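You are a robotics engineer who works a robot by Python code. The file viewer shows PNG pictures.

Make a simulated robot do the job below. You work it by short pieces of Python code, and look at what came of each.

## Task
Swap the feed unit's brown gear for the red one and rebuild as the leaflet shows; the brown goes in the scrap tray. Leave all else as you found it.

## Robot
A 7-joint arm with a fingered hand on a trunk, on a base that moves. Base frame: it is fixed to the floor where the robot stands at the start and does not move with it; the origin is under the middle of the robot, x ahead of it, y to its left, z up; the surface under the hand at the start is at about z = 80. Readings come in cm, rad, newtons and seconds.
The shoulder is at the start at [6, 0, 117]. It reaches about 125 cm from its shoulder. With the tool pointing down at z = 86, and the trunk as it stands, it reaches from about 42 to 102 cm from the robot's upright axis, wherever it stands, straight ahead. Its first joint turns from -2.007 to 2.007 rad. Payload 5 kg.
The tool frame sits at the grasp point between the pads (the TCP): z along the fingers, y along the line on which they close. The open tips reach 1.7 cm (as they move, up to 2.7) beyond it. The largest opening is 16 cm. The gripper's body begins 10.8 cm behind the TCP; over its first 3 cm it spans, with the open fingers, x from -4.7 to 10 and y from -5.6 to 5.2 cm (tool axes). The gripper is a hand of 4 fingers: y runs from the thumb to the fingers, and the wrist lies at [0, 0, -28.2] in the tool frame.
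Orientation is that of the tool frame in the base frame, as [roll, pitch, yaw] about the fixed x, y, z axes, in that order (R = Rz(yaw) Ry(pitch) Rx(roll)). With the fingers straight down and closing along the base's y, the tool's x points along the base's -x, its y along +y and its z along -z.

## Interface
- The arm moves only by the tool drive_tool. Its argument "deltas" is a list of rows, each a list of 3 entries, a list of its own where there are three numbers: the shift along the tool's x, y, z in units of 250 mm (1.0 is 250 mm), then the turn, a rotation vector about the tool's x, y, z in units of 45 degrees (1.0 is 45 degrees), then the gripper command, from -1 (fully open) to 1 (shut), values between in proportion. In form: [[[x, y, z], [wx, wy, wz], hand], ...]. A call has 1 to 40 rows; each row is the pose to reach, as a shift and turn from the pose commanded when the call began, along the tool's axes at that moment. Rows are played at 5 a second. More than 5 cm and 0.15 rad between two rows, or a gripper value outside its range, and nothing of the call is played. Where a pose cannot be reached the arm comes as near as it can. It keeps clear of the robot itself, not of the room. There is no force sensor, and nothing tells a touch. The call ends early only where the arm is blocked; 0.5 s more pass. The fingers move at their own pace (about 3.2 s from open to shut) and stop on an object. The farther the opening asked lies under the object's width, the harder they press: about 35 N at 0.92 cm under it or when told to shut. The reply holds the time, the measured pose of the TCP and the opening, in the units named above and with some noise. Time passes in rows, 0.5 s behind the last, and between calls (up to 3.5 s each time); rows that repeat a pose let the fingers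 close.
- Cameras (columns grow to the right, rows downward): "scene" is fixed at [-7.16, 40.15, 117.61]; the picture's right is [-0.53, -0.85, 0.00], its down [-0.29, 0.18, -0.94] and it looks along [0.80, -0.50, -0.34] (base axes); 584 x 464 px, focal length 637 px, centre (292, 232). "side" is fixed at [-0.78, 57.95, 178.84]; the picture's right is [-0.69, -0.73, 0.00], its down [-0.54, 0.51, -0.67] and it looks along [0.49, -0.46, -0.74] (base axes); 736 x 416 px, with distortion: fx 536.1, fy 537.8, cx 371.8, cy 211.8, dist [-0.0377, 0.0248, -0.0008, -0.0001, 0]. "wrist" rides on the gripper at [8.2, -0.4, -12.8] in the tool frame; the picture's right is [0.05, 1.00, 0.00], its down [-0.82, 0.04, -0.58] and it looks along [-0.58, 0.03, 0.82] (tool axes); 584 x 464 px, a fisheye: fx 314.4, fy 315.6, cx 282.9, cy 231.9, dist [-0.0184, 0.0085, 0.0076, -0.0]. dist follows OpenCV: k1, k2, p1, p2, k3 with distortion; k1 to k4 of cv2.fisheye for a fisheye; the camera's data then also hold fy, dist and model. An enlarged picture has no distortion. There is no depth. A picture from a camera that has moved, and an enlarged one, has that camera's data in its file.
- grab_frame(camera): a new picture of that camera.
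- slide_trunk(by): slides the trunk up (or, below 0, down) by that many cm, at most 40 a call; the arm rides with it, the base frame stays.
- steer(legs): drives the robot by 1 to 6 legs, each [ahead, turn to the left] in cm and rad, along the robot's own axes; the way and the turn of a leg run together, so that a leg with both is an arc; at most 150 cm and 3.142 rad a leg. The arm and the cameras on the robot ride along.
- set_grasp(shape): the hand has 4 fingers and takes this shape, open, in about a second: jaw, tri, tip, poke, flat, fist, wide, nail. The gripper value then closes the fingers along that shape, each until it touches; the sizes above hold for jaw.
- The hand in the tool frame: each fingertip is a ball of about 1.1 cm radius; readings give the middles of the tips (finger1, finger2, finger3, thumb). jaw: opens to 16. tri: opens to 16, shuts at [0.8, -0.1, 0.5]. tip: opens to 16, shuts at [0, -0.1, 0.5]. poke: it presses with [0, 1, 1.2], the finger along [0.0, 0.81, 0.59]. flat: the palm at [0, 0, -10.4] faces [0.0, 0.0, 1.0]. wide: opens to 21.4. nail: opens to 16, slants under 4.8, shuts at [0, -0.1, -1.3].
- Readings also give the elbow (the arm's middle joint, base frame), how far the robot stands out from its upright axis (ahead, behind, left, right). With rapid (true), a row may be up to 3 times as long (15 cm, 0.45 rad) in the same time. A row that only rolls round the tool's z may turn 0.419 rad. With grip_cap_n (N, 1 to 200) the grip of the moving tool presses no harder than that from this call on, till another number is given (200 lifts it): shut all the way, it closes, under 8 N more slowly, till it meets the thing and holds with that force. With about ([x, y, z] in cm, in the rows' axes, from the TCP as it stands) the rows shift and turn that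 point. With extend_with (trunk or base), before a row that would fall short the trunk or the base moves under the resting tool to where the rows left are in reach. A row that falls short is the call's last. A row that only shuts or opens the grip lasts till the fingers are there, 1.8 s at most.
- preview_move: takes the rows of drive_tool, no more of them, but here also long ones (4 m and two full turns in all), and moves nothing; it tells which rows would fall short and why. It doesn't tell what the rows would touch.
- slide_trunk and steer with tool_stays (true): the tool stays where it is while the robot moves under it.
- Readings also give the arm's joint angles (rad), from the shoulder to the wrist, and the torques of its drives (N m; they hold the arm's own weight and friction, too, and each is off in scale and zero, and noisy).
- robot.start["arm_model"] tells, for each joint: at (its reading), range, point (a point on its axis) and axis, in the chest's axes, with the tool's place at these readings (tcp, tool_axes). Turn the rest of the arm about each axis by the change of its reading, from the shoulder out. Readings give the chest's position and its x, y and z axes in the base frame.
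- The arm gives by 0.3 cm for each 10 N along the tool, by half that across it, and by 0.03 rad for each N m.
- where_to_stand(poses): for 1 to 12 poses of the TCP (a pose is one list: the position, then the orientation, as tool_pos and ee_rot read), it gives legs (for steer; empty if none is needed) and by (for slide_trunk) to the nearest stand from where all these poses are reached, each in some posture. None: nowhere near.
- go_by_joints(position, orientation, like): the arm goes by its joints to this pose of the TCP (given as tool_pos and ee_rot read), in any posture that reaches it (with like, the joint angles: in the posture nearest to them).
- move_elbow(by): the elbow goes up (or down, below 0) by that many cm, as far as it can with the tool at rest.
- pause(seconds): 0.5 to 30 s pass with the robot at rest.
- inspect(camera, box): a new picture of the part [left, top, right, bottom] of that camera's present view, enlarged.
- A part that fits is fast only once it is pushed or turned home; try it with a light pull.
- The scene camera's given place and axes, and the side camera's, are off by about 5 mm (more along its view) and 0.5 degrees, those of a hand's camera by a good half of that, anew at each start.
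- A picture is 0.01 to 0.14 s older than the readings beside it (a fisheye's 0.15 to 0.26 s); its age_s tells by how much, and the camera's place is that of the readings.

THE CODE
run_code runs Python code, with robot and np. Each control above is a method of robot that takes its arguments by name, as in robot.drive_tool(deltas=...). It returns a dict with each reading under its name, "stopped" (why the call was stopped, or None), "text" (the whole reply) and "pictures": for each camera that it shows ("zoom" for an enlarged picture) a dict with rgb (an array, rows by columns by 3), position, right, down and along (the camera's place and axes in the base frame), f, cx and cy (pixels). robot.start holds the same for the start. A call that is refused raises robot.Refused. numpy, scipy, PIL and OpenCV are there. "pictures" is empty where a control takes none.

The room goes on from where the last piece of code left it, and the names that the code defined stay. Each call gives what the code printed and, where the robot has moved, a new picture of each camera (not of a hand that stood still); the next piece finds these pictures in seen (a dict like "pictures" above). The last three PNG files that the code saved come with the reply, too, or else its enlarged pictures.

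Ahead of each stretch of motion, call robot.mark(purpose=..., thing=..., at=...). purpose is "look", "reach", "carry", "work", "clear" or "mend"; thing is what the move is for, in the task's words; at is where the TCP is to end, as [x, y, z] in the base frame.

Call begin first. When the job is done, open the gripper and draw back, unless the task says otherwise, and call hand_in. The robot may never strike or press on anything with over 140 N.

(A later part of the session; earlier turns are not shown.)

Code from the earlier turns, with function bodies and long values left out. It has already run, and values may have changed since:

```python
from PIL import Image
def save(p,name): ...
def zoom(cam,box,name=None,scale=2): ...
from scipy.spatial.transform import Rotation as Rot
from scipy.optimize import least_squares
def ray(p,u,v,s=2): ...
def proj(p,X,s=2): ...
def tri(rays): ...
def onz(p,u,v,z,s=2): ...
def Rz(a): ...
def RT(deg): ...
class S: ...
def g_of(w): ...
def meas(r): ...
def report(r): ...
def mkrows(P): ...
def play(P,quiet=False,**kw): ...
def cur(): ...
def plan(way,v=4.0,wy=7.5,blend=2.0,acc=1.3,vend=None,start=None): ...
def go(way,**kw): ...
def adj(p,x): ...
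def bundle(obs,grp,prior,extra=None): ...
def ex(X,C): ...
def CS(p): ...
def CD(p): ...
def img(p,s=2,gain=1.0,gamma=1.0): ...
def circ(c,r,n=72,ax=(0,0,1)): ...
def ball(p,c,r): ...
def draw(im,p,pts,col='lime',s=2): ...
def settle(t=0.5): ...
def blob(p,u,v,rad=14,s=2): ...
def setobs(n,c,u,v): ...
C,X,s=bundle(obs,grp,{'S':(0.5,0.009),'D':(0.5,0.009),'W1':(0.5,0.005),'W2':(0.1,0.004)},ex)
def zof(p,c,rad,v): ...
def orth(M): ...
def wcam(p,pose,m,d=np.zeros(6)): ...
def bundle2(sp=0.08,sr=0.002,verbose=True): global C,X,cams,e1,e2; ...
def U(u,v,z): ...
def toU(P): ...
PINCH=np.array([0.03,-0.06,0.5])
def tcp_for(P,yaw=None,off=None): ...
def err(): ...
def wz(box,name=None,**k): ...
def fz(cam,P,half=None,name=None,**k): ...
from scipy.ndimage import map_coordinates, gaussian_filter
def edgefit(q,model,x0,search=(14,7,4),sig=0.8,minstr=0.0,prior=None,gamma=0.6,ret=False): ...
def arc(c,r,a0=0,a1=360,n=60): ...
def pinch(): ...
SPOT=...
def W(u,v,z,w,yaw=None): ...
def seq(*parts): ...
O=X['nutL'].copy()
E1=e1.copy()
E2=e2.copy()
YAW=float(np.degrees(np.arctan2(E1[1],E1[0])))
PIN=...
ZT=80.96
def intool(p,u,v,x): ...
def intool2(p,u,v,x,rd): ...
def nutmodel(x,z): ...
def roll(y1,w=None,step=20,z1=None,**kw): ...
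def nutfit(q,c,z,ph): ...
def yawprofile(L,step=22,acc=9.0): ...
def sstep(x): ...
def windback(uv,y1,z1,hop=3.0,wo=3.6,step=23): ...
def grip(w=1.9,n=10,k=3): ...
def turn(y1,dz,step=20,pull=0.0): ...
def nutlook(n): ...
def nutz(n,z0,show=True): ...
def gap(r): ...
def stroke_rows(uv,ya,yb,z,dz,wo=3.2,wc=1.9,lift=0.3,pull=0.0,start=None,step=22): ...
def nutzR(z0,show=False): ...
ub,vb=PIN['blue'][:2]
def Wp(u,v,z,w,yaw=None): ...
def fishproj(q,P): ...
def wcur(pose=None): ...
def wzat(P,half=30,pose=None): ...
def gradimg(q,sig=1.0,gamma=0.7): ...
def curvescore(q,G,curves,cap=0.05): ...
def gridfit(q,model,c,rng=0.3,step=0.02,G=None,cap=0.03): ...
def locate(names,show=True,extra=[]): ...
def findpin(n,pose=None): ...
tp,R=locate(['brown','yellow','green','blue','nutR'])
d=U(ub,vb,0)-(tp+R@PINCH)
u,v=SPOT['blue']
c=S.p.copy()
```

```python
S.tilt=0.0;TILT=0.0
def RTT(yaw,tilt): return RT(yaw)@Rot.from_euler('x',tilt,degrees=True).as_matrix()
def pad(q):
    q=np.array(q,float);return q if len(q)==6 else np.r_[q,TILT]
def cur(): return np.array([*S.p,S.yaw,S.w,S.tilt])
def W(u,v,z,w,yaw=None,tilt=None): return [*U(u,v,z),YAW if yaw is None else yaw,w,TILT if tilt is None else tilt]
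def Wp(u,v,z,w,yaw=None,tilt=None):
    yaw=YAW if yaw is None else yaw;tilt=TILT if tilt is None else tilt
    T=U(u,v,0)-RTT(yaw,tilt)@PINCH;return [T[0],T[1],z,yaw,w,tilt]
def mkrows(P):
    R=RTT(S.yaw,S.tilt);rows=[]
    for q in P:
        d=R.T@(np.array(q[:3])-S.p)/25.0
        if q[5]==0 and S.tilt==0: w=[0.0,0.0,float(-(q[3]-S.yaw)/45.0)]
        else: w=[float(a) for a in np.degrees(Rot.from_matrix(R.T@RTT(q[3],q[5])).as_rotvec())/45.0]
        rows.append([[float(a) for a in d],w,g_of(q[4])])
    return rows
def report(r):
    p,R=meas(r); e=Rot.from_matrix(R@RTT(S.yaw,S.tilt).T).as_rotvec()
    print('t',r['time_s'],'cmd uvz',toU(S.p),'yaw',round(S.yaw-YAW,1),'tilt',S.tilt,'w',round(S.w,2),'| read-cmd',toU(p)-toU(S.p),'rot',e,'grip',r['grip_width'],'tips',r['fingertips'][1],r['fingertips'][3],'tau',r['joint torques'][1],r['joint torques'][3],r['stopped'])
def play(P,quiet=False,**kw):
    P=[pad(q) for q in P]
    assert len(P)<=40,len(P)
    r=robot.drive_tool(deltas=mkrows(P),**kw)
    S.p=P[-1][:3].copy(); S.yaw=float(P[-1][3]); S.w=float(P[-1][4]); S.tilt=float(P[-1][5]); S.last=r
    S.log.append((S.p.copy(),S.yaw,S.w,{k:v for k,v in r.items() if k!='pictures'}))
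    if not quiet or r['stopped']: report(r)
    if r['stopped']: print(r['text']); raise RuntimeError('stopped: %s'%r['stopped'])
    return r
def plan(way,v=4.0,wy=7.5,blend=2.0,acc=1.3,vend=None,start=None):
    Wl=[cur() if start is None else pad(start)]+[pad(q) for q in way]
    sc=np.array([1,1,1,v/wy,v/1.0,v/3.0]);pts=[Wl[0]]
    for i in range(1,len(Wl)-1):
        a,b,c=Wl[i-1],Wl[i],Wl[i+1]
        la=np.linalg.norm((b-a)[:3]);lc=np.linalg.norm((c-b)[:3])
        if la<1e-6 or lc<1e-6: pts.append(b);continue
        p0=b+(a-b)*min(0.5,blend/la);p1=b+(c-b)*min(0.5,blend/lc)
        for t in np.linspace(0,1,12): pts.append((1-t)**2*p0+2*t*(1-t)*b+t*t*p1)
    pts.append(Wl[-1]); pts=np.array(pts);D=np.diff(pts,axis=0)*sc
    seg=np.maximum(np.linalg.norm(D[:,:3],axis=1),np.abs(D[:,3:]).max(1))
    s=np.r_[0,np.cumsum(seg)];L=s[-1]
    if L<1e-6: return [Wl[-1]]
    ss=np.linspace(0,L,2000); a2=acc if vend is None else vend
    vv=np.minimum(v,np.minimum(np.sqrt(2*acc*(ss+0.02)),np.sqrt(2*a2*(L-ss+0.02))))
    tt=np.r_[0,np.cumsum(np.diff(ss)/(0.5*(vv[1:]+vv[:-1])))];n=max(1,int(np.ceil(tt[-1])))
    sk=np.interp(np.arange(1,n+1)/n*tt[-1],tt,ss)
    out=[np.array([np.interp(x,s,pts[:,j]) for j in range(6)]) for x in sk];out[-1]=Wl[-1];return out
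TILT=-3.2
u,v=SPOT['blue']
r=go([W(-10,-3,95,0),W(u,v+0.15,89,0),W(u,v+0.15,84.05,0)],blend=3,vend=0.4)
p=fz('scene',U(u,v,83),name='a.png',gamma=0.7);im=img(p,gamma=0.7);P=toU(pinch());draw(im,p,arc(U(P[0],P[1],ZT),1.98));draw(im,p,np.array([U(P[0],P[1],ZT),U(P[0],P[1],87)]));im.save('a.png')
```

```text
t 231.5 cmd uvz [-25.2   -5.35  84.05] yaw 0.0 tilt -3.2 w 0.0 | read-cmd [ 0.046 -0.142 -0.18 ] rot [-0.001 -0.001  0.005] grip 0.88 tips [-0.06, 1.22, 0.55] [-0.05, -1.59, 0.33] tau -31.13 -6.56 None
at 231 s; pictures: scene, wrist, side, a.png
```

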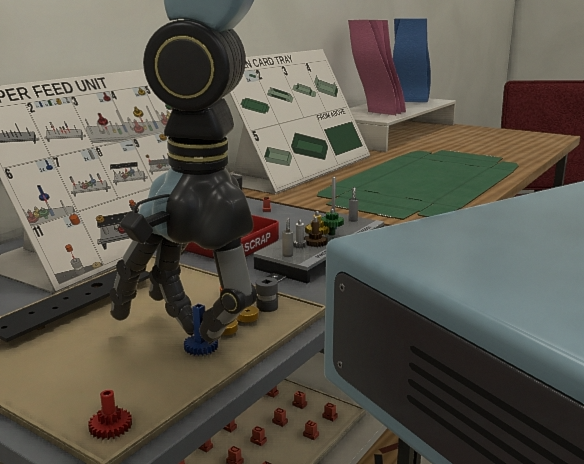

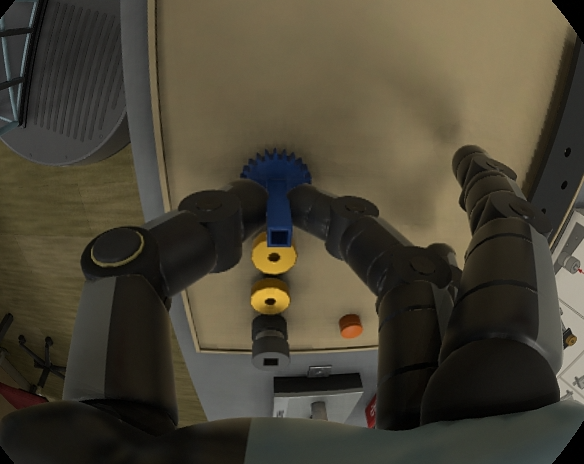

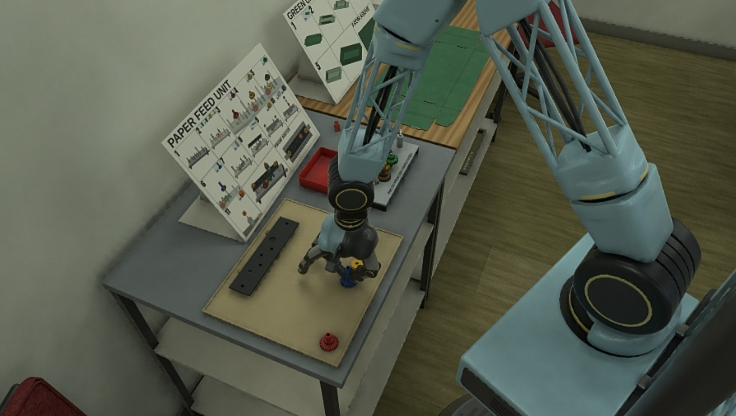

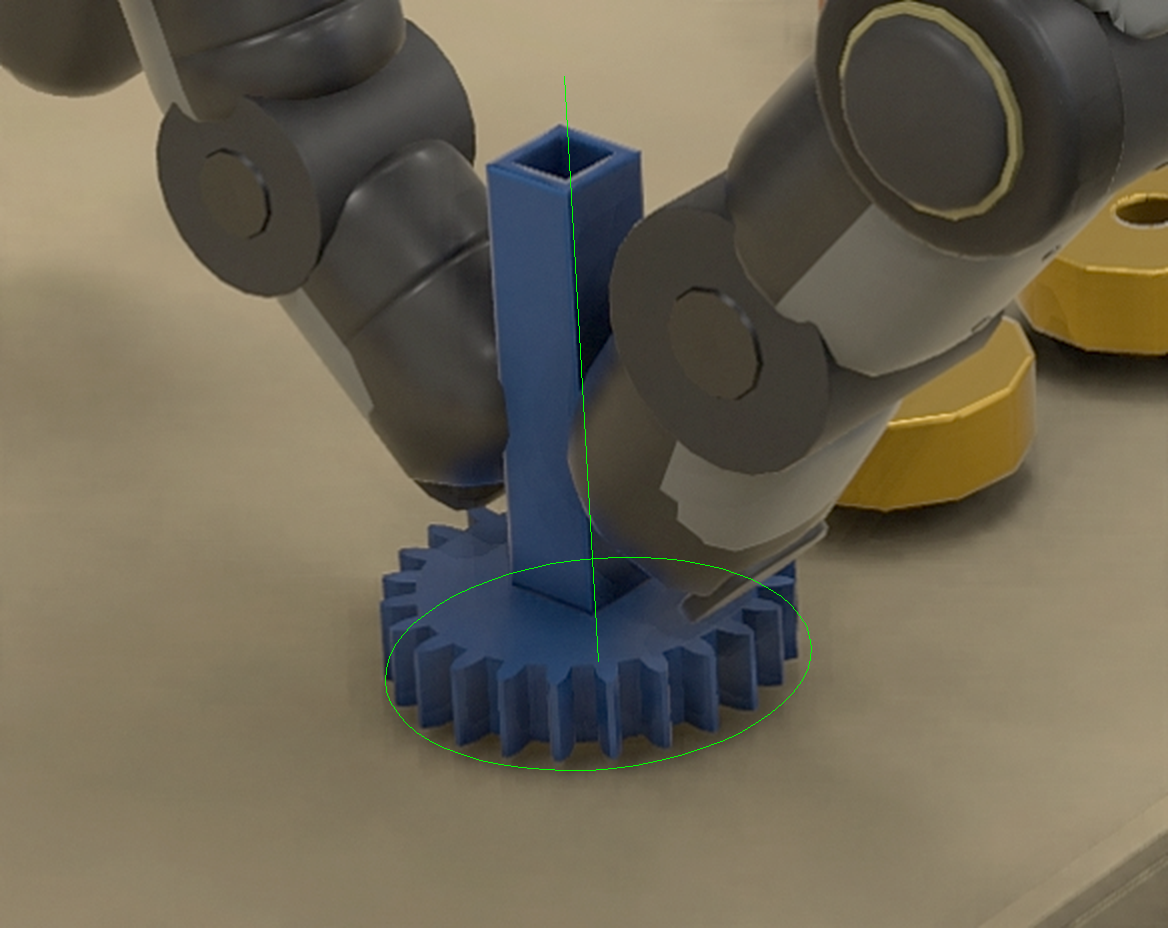

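```python
r=play([W(u,v+0.15,83.97,0),W(u,v+0.15,83.93,0)],quiet=True)
robot.mark(purpose='clear',thing='blue gear',at=U(u,v,90).tolist())
r=play([W(u,v+0.15,83.93,1.5),W(u,v+0.15,83.95,2.3),W(u,v+0.15,84.1,2.5)],quiet=True)
ug,vg=PIN['green'][:2];TILT=-2.2;YG=YAW-7.5
robot.mark(purpose='reach',thing='green gear',at=U(ug,vg,85.4).tolist())
r=go([W(u,v+0.15,92,3.2),W(-3,-2,95,5.2,YG),Wp(ug,vg,95,5.2,YG),Wp(ug,vg,85.45,5.2,YG)],blend=2.5,vend=0.5)
r=settle();locate(['white','brown','yellow','green','blue','nutR'],show=False)
q=wz([195,110,365,280],'a.png',gamma=0.7);p=fz('scene',U(ug,vg,86),name='b.png',gamma=0.7);p=fz('scene',U(-22.5,-5.5,83),name='c.png',gamma=0.7)
```

```text
t 238.5 cmd uvz [11.393 -0.589 85.45 ] yaw -7.5 tilt -2.2 w 5.2 | read-cmd [ 0.061  0.108 -0.02 ] rot [ 0.003 -0.002 -0.003] grip 5.13 tips [-0.05, 3.62, 0.64] [0.03, -3.87, 0.44] tau -38.66 -10.61 None
t 239.0 cmd uvz [11.393 -0.589 85.45 ] yaw -7.5 tilt -2.2 w 5.2 | read-cmd [ 0.065  0.117 -0.05 ] rot [ 0.003 -0.002 -0.003] grip 5.13 tips [-0.05, 3.62, 0.64] [0.03, -3.87, 0.44] tau -40.26 -11.28 None
locate [('white', np.float64(1.0), 0.014), ('brown', np.float64(0.91), 0.016), ('yellow', np.float64(0.8), 0.008), ('green', np.float64(1.0), 0.022), ('blue', np.float64(1.0), 0.012), ('nutR', np.float64(1.0), 0.004)]
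  true tcp [11.399 -0.494 85.379] true-cmd (uvz) [ 0.006  0.095 -0.071] pinch [11.364 -0.53  84.877] rot [ 0.011 -0.038 -0.002]
at 239 s; pictures: scene, wrist, side, a.png, b.png, c.png
```

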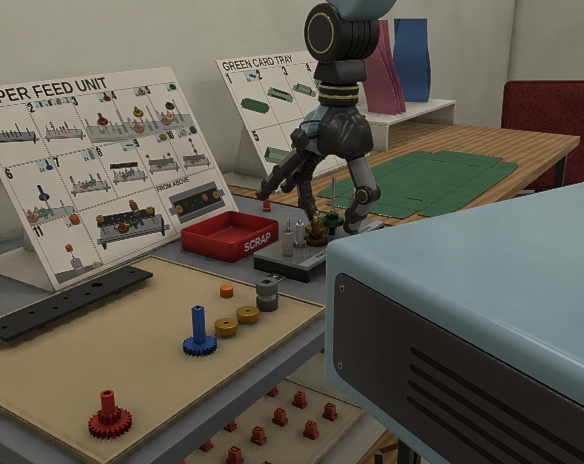

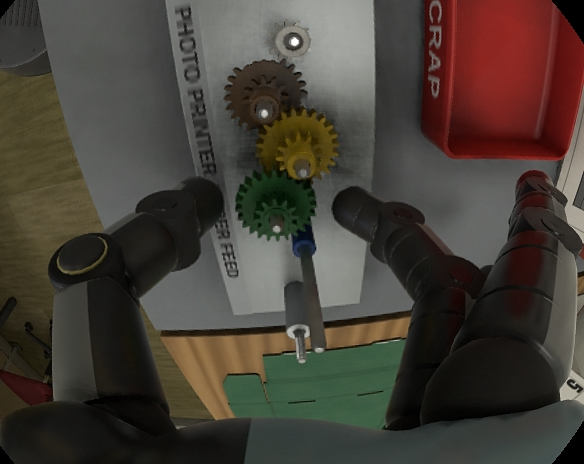

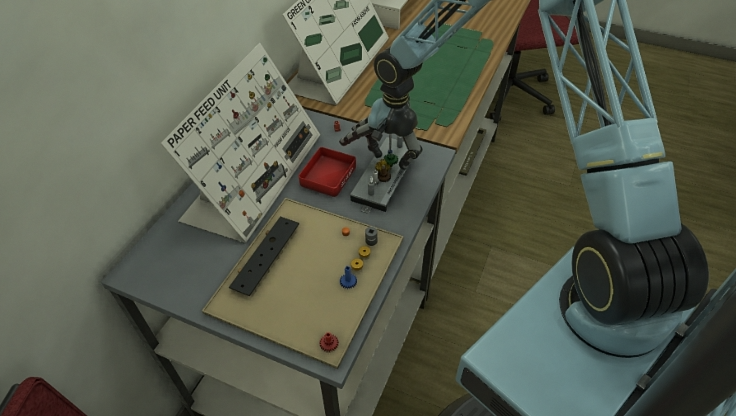

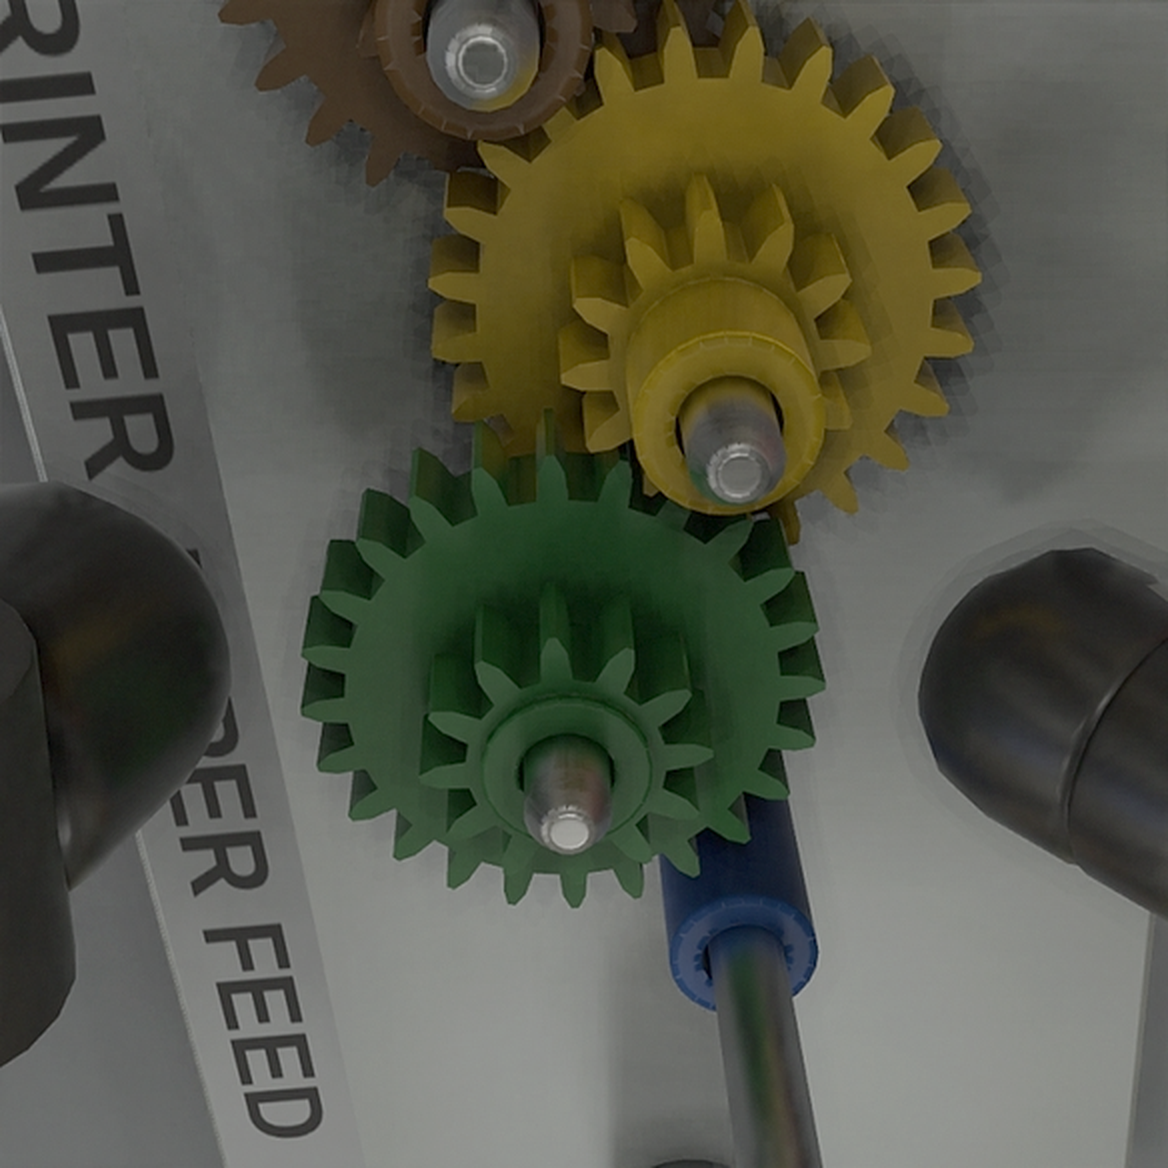

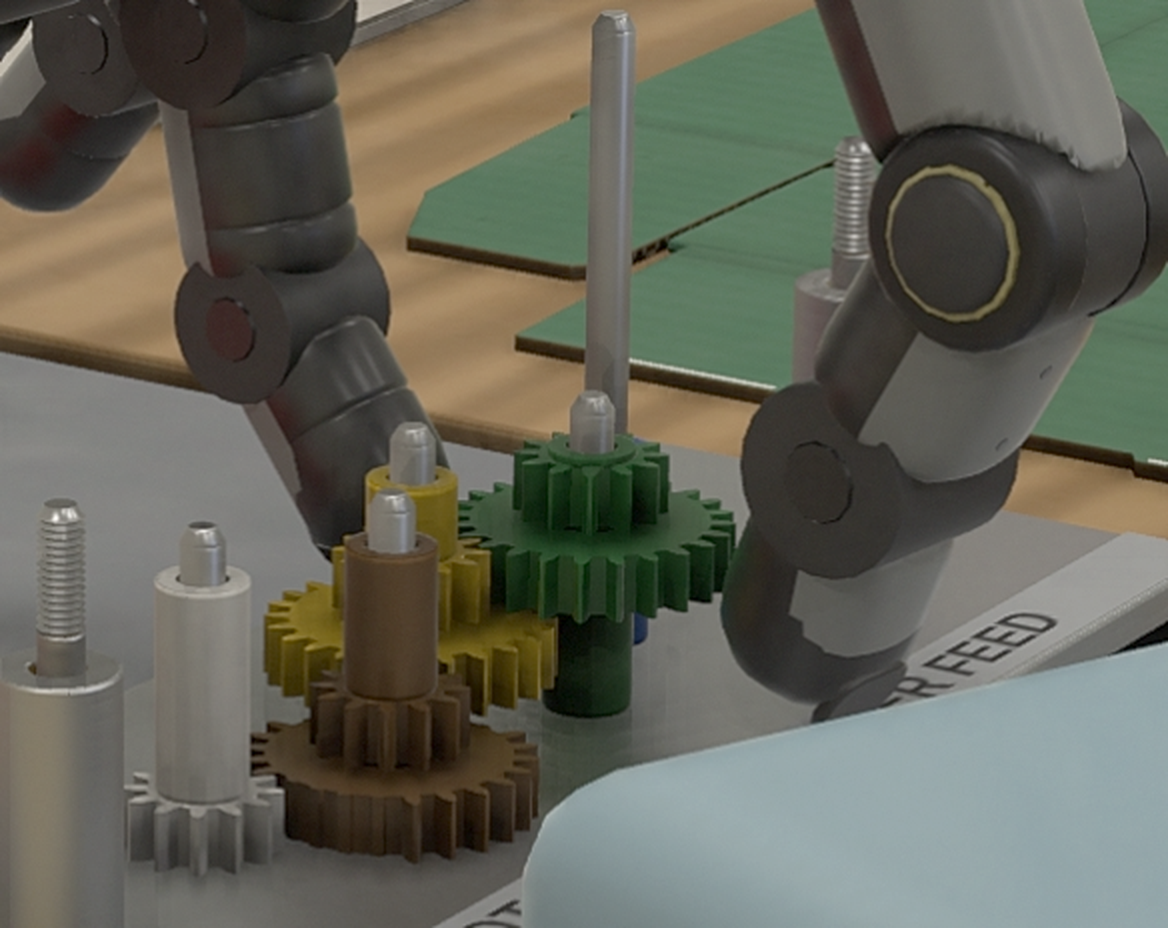

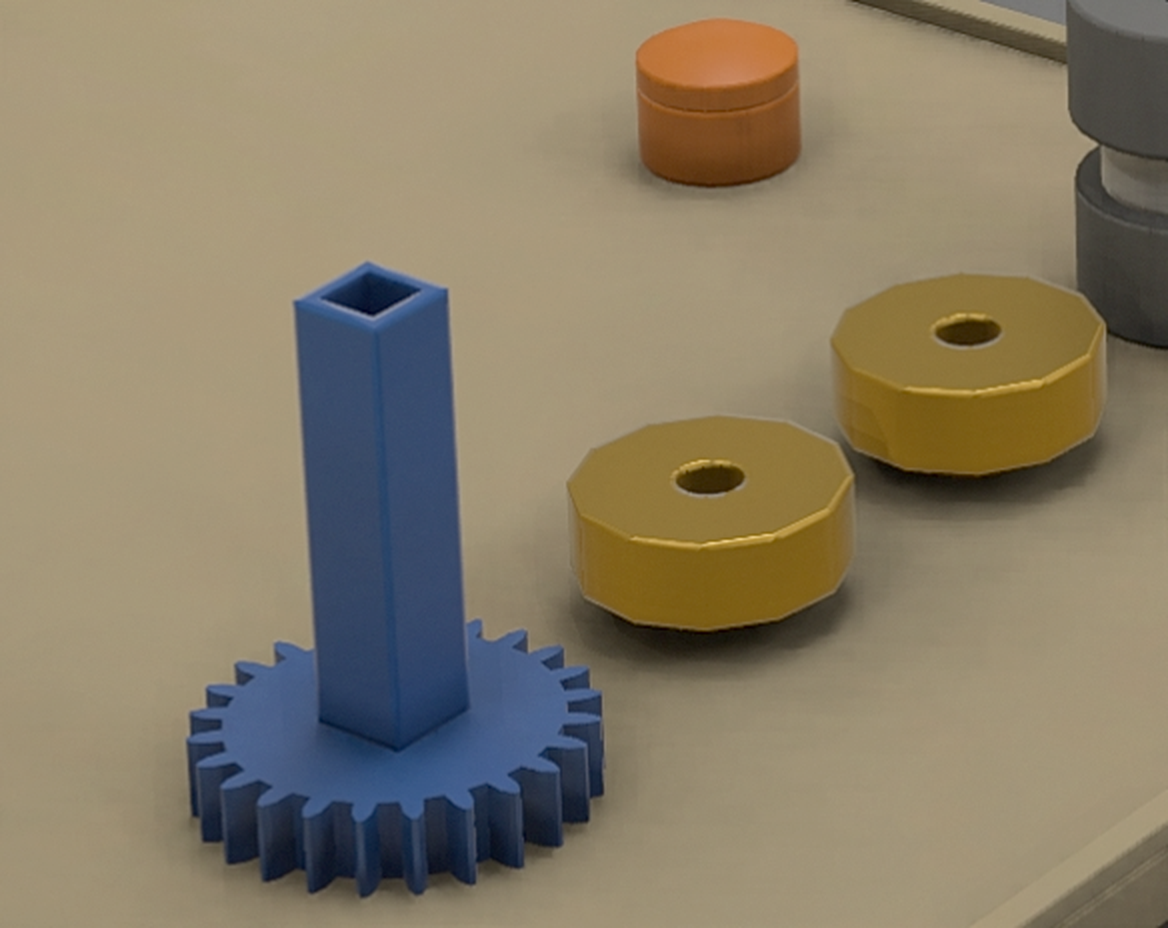

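```python
def trayfit(c,z,rad,name=None,both=True,rng=0.5):
    """centre and height of a circle on the tray from the two fixed cameras"""
    out=[]
    for cam in(['scene','side'] if both else ['scene']):
        p=fz(cam,U(c[0],c[1],z));model=lambda x:[arc(U(x[0],x[1],z),rr,n=41) for rr in np.atleast_1d(rad)]
        s,x=gridfit(p,model,c,rng,0.04,G=gradimg(p,1.0),cap=0.03);x,m,fr=edgefit(p,model,x,search=(3,2))
        out.append((p,x,s))
        if name:
            im=img(p,gamma=0.7)
            for a in model(x): draw(im,p,a)
            im.save(name+cam+'.png')
    if not both: return out[0][1],out[0][2]
    P,e=tri([ray(p,*proj(p,U(x[0],x[1],z))) for p,x,s in out]);print('  trayfit',[(np.round(x,3),round(s,2)) for p,x,s in out],'tri',toU(P),np.round(e[0],3));return toU(P)
NUTR=trayfit(SPOT['nutR'],ZT+1.29,[0.34,1.37]);NUTL=trayfit(SPOT['nutL'],ZT+1.29,[0.34,1.37])
c=S.p-0.07*E2
r=play([[*c,YG,4.3],[*c,YG,3.5],[*c,YG,2.9],[*c,YG,2.9]],grip_cap_n=10)
r=settle();locate(['white','brown','yellow','green','blue','nutR'],show=False);GREENGRIP=(cur().copy(),S.true)
q=wz([195,110,365,280],'a.png',gamma=0.7)
assert 5.0<gap(r)<6.1,gap(r)
robot.mark(purpose='carry',thing='green gear',at=U(NUTR[0],NUTR[1],83.15).tolist())
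r=go([[*(c+[0,0,3.4]),YG,2.9]],v=0.8,acc=0.3,vend=1.0)
q=wz([195,110,365,280],'c.png',gamma=0.7);p=fz('scene',U(ug,vg,87),name='b.png',gamma=0.7)
```

```text
trayfit [(array([-20.885,  -5.547]), np.float64(0.99)), (array([-20.828,  -5.424]), np.float64(1.0))] tri [-20.737  -5.392  82.131] 0.018
  trayfit [(array([-16.964,  -5.669]), np.float64(0.99)), (array([-16.903,  -5.538]), np.float64(1.0))] tri [-16.8    -5.507  82.127] 0.022
t 241.4 cmd uvz [11.393 -0.659 85.45 ] yaw -7.5 tilt -2.2 w 2.9 | read-cmd [-0.031  0.065 -0.13 ] rot [ 0.003 -0.002 -0.003] grip 3.52 tips [0.01, 2.56, 0.56] [0.03, -3.01, 0.39] tau -38.92 -9.43 None
t 241.9 cmd uvz [11.393 -0.659 85.45 ] yaw -7.5 tilt -2.2 w 2.9 | read-cmd [-0.031  0.065 -0.13 ] rot [ 0.003 -0.002 -0.003] grip 3.52 tips [0.01, 2.56, 0.56] [0.03, -3.01, 0.39] tau -40.55 -12.33 None
locate [('white', np.float64(1.0), 0.013), ('brown', np.float64(0.9), 0.015), ('yellow', np.float64(0.81), 0.007), ('green', np.float64(1.0), 0.019), ('blue', np.float64(1.0), 0.012), ('nutR', np.float64(1.0), 0.004)]
  true tcp [11.365 -0.575 85.394] true-cmd (uvz) [-0.028  0.083 -0.056] pinch [11.33  -0.611 84.892] rot [ 0.011 -0.038 -0.002]
t 243.6 cmd uvz [11.393 -0.659 88.85 ] yaw -7.5 tilt -2.2 w 2.9 | read-cmd [ 0.26  -0.093 -0.14 ] rot [ 0.    -0.001 -0.001] grip 3.5 tips [0.0, 2.76, 0.66] [-0.04, -2.91, 0.41] tau -38.11 -10.93 None
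at 244 s; pictures: scene, wrist, side, a.png, c.png, b.png
```

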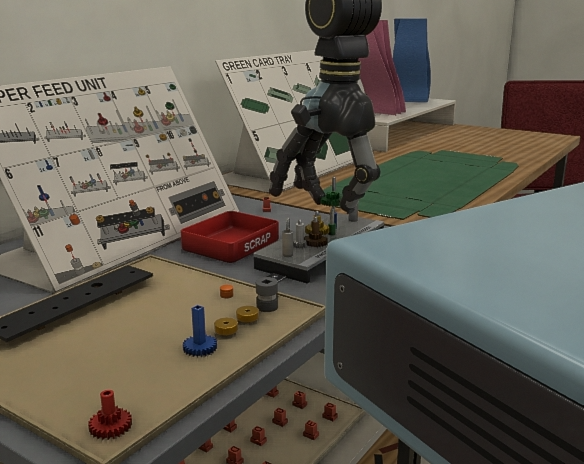

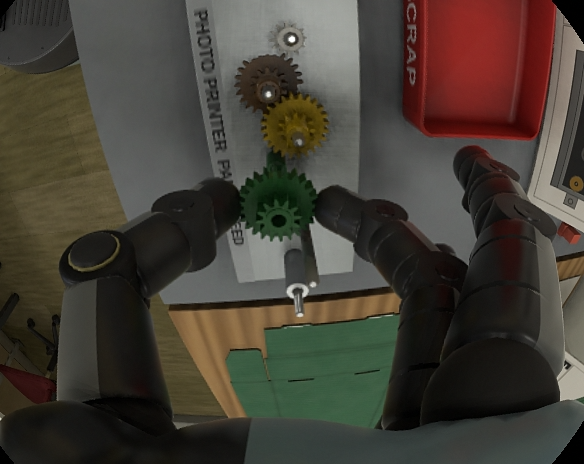

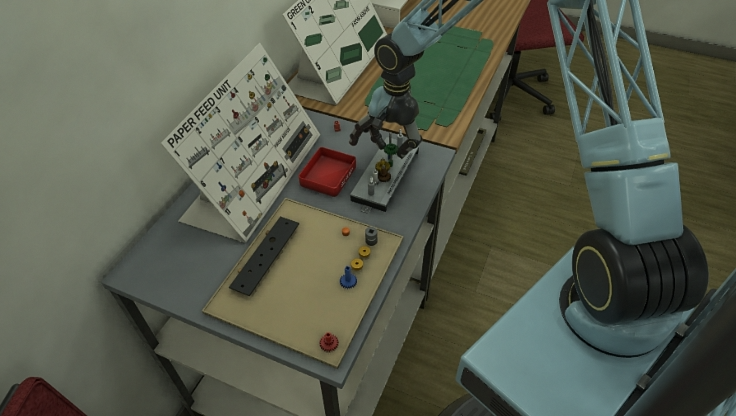

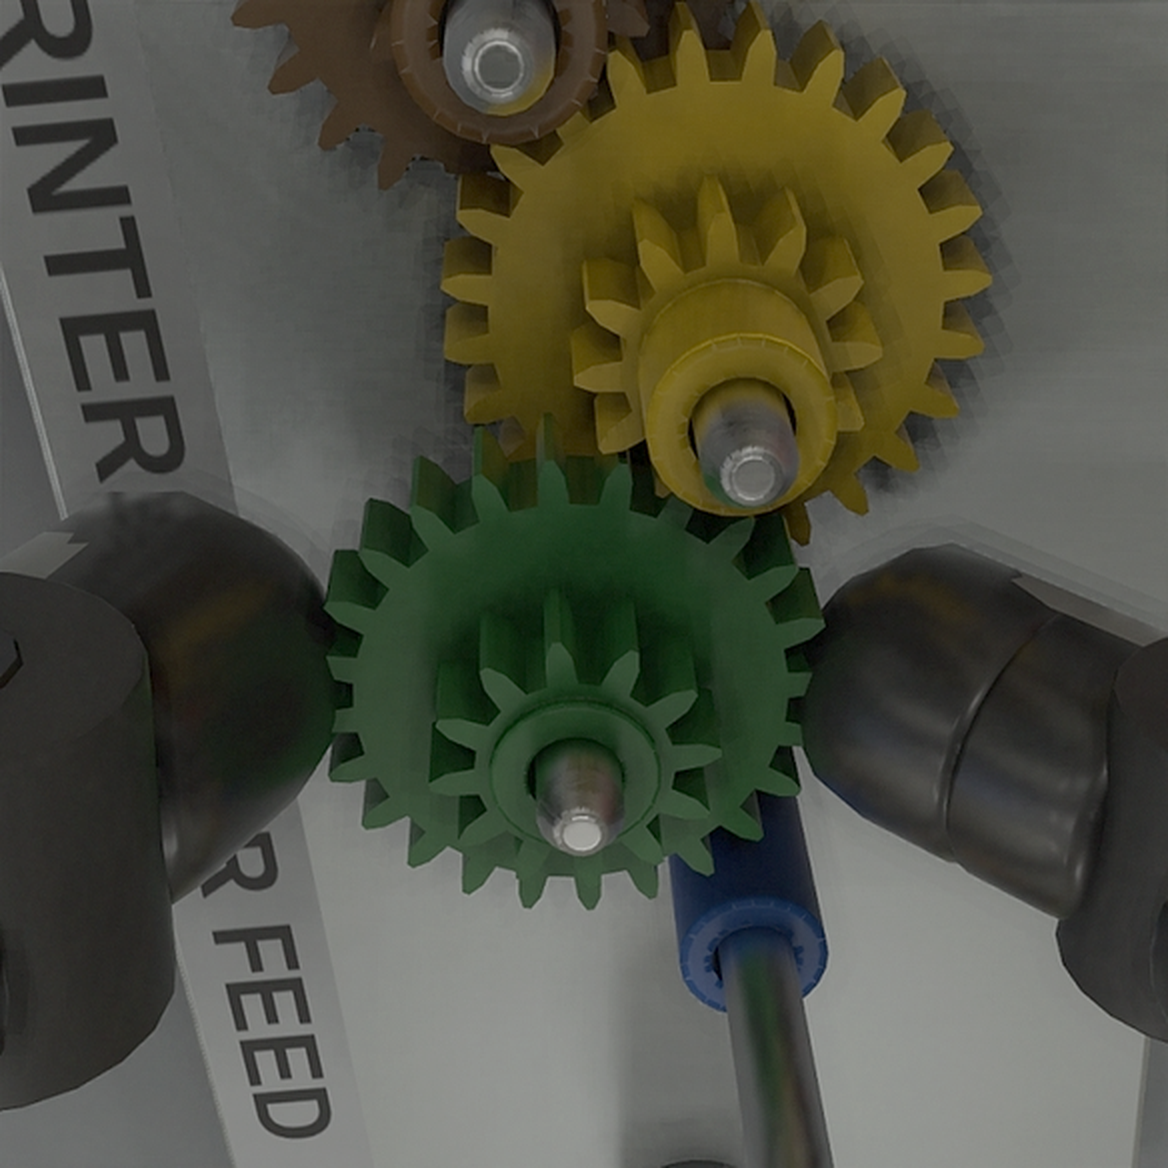

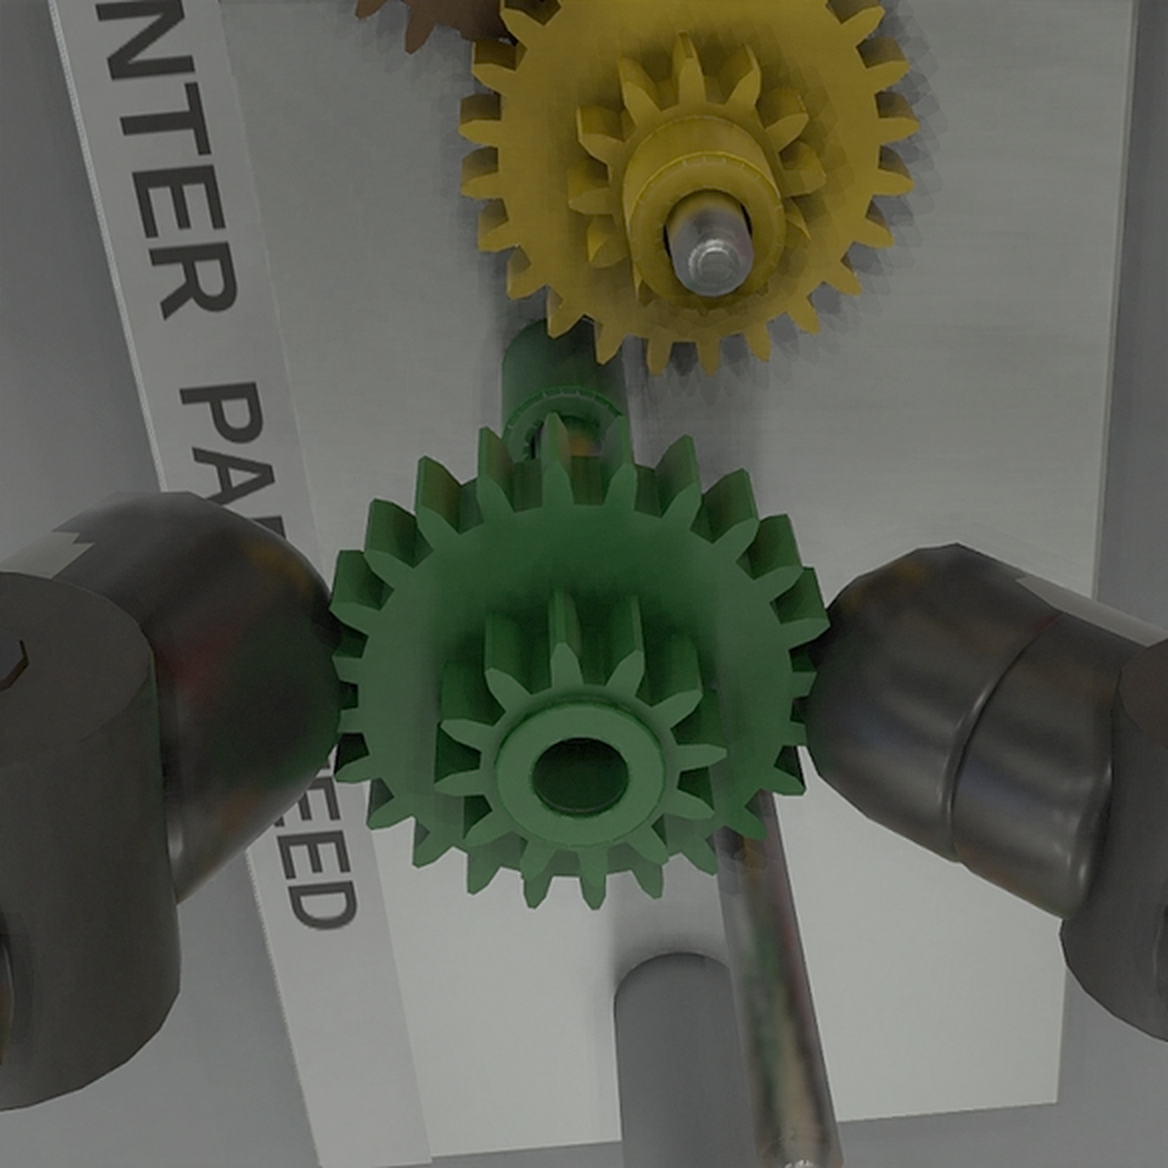

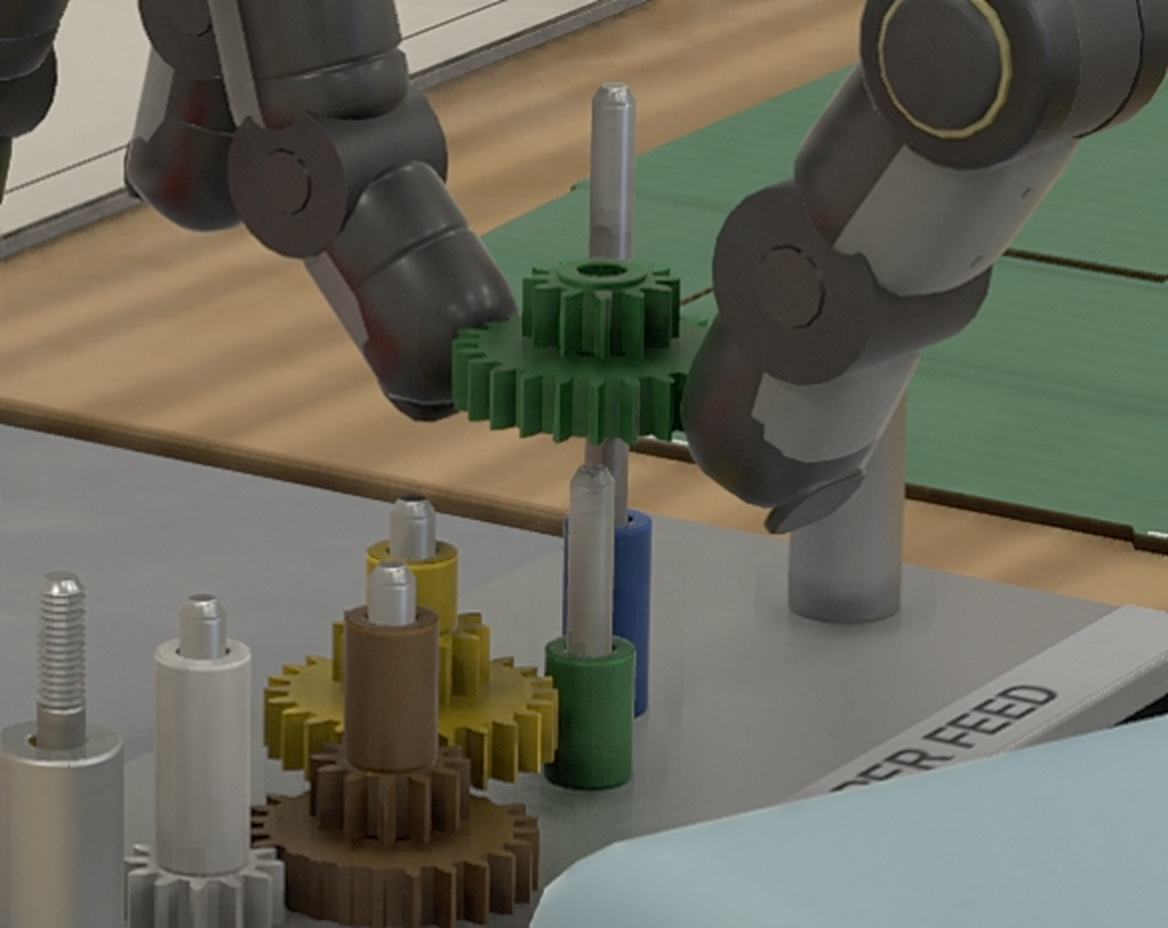

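```python
r=go([Wp(ug-1,vg,92.5,2.9,YG),W(-14,-4.5,92,2.9,YG),Wp(NUTR[0],NUTR[1],88,2.9,YG),Wp(NUTR[0],NUTR[1],83.3,2.9,YG)],blend=2.5,vend=0.4)
P=toU(pinch());G=trayfit(P[:2],83.3-0.91+1.84,[0.34,0.6],name='t_');print(G,NUTR)
```

```text
t 247.3 cmd uvz [-20.702  -5.355  83.3  ] yaw -7.5 tilt -2.2 w 2.9 | read-cmd [-0.031  0.014  0.01 ] rot [ 0.    -0.001 -0.001] grip 3.5 tips [0.0, 2.76, 0.66] [-0.04, -2.91, 0.41] tau -32.27 -7.44 None
  trayfit [(array([-20.673,  -5.4  ]), np.float64(0.9)), (array([-20.678,  -5.343]), np.float64(0.79))] tri [-20.633  -5.337  84.186] 0.021
[-20.633  -5.337  84.186] [-20.737  -5.392  82.131]
at 247 s; pictures: scene, wrist, side, t_scene.png, t_side.png
```

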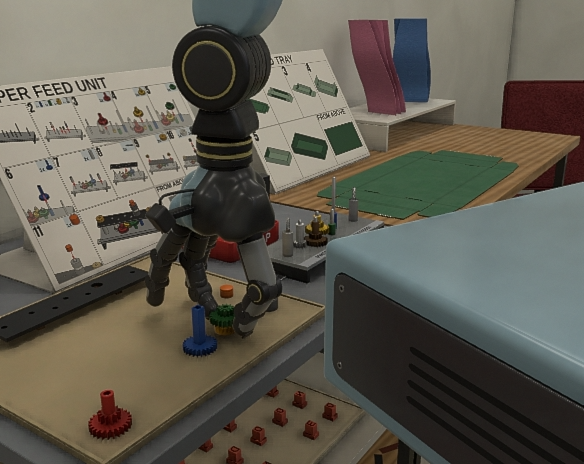

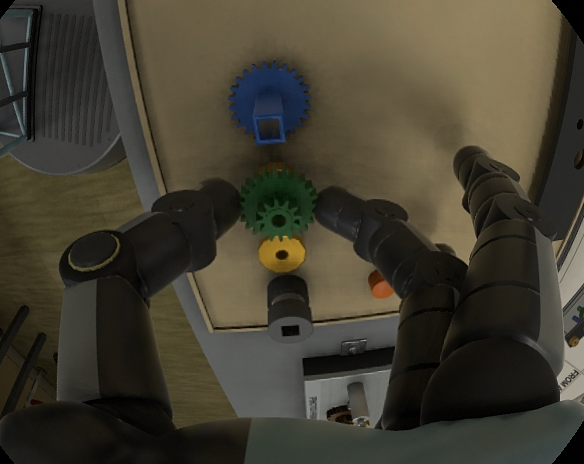

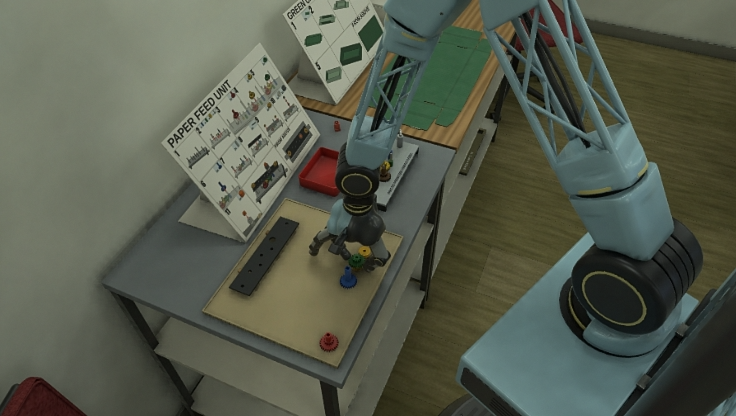

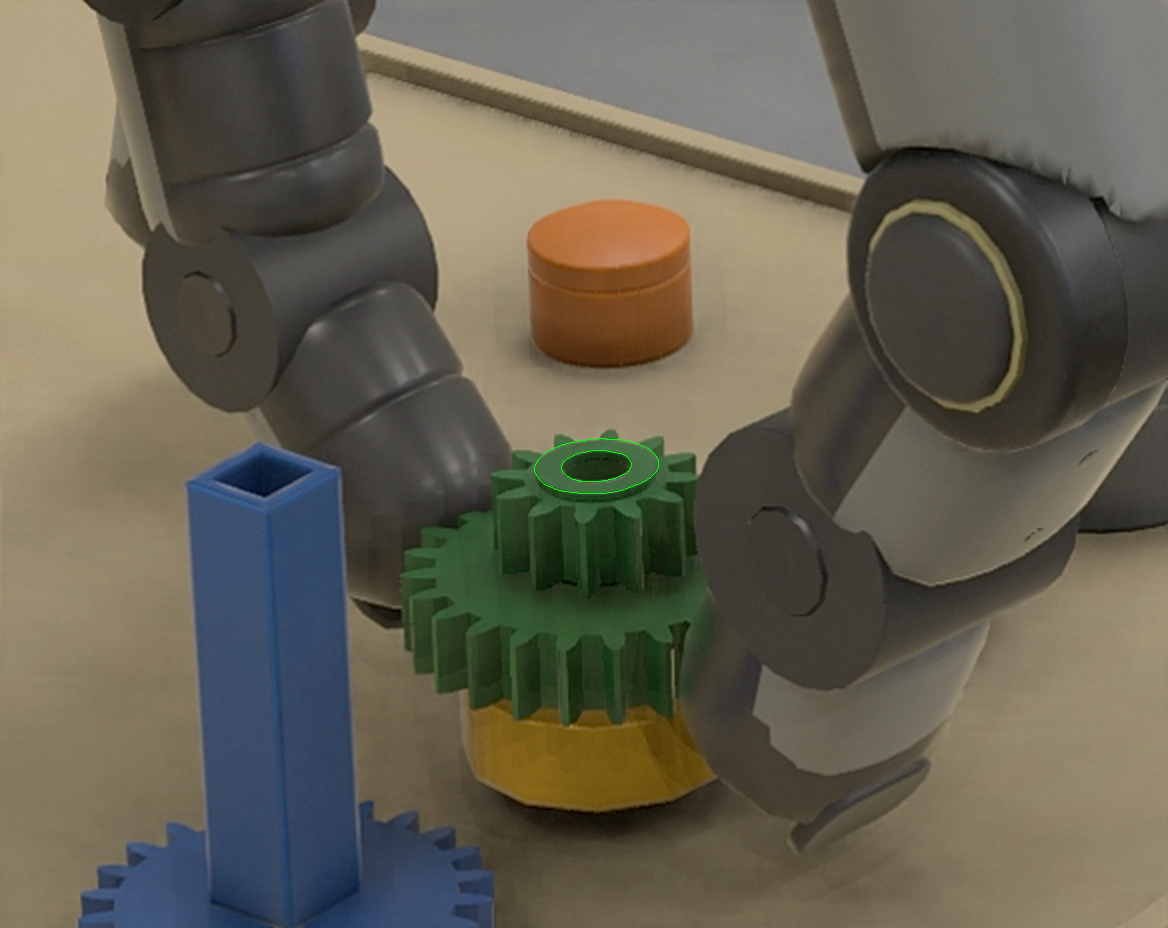

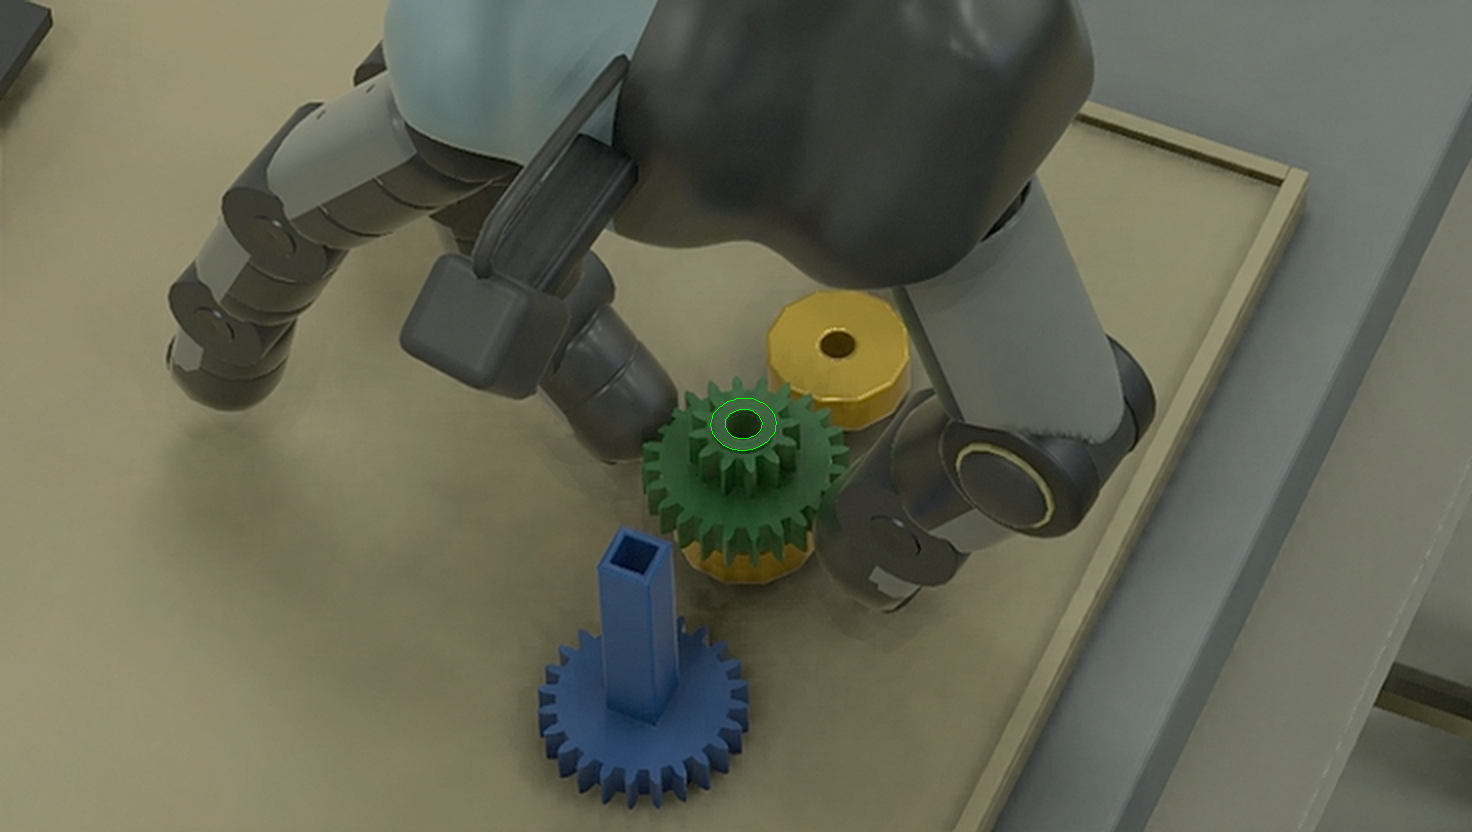

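```python
c=S.p-0.08*E1-0.04*E2
r=play([[*(c+[0,0,-0.14]),YG,2.9],[*(c+[0,0,-0.25]),YG,2.9]],quiet=True);GREENPUT=cur().copy();c=S.p.copy()
robot.mark(purpose='clear',thing='green gear',at=(c+[0,0,7]).tolist())
r=play([[*c,YG,4.2],[*c,YG,4.9],[*(c+[0,0,0.15]),YG,5.1]],quiet=True)
uy,vy=PIN['yellow'][:2]
robot.mark(purpose='reach',thing='yellow gear',at=U(uy,vy,86.7).tolist())
st=[*(c+[0,0,8]),YG,5.1,-2.2];TILT=-4.0
r=go([st,W(-5,-2,93,3),Wp(uy,vy,93,2.5),Wp(uy,vy,86.8,2.5)],blend=2.5,vend=0.5)
r=settle();locate(['white','brown','yellow','green','blue','nutR'],show=False)
q=wz([195,110,365,280],'a.png',gamma=0.7);p=fz('scene',U(uy,vy,86),name='b.png',gamma=0.7);p=fz('scene',U(-22.5,-5.5,83),name='c.png',gamma=0.7)
```

```text
t 253.8 cmd uvz [ 8.934  0.645 86.8  ] yaw 0.0 tilt -4.0 w 2.5 | read-cmd [-0.223 -0.062 -0.01 ] rot [-0.002 -0.004  0.001] grip 2.41 tips [0.01, 2.27, 0.59] [0.01, -2.56, 0.49] tau -38.64 -9.64 None
t 254.3 cmd uvz [ 8.934  0.645 86.8  ] yaw 0.0 tilt -4.0 w 2.5 | read-cmd [-0.208 -0.079  0.   ] rot [-0.002 -0.004  0.001] grip 2.41 tips [0.01, 2.27, 0.59] [0.01, -2.56, 0.49] tau -39.15 -11.63 None
locate [('white', np.float64(0.82), 0.008), ('brown', np.float64(0.81), 0.012), ('yellow', np.float64(1.0), 0.014), ('green', np.float64(1.0), 0.013), ('blue', np.float64(0.96), 0.01), ('nutR', np.float64(1.0), 0.002)]
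  true tcp [ 8.743  0.569 86.741] true-cmd (uvz) [-0.191 -0.077 -0.059] pinch [ 8.714  0.545 86.238] rot [ 0.026 -0.067  0.001]
at 254 s; pictures: scene, wrist, side, a.png, b.png, c.png
```

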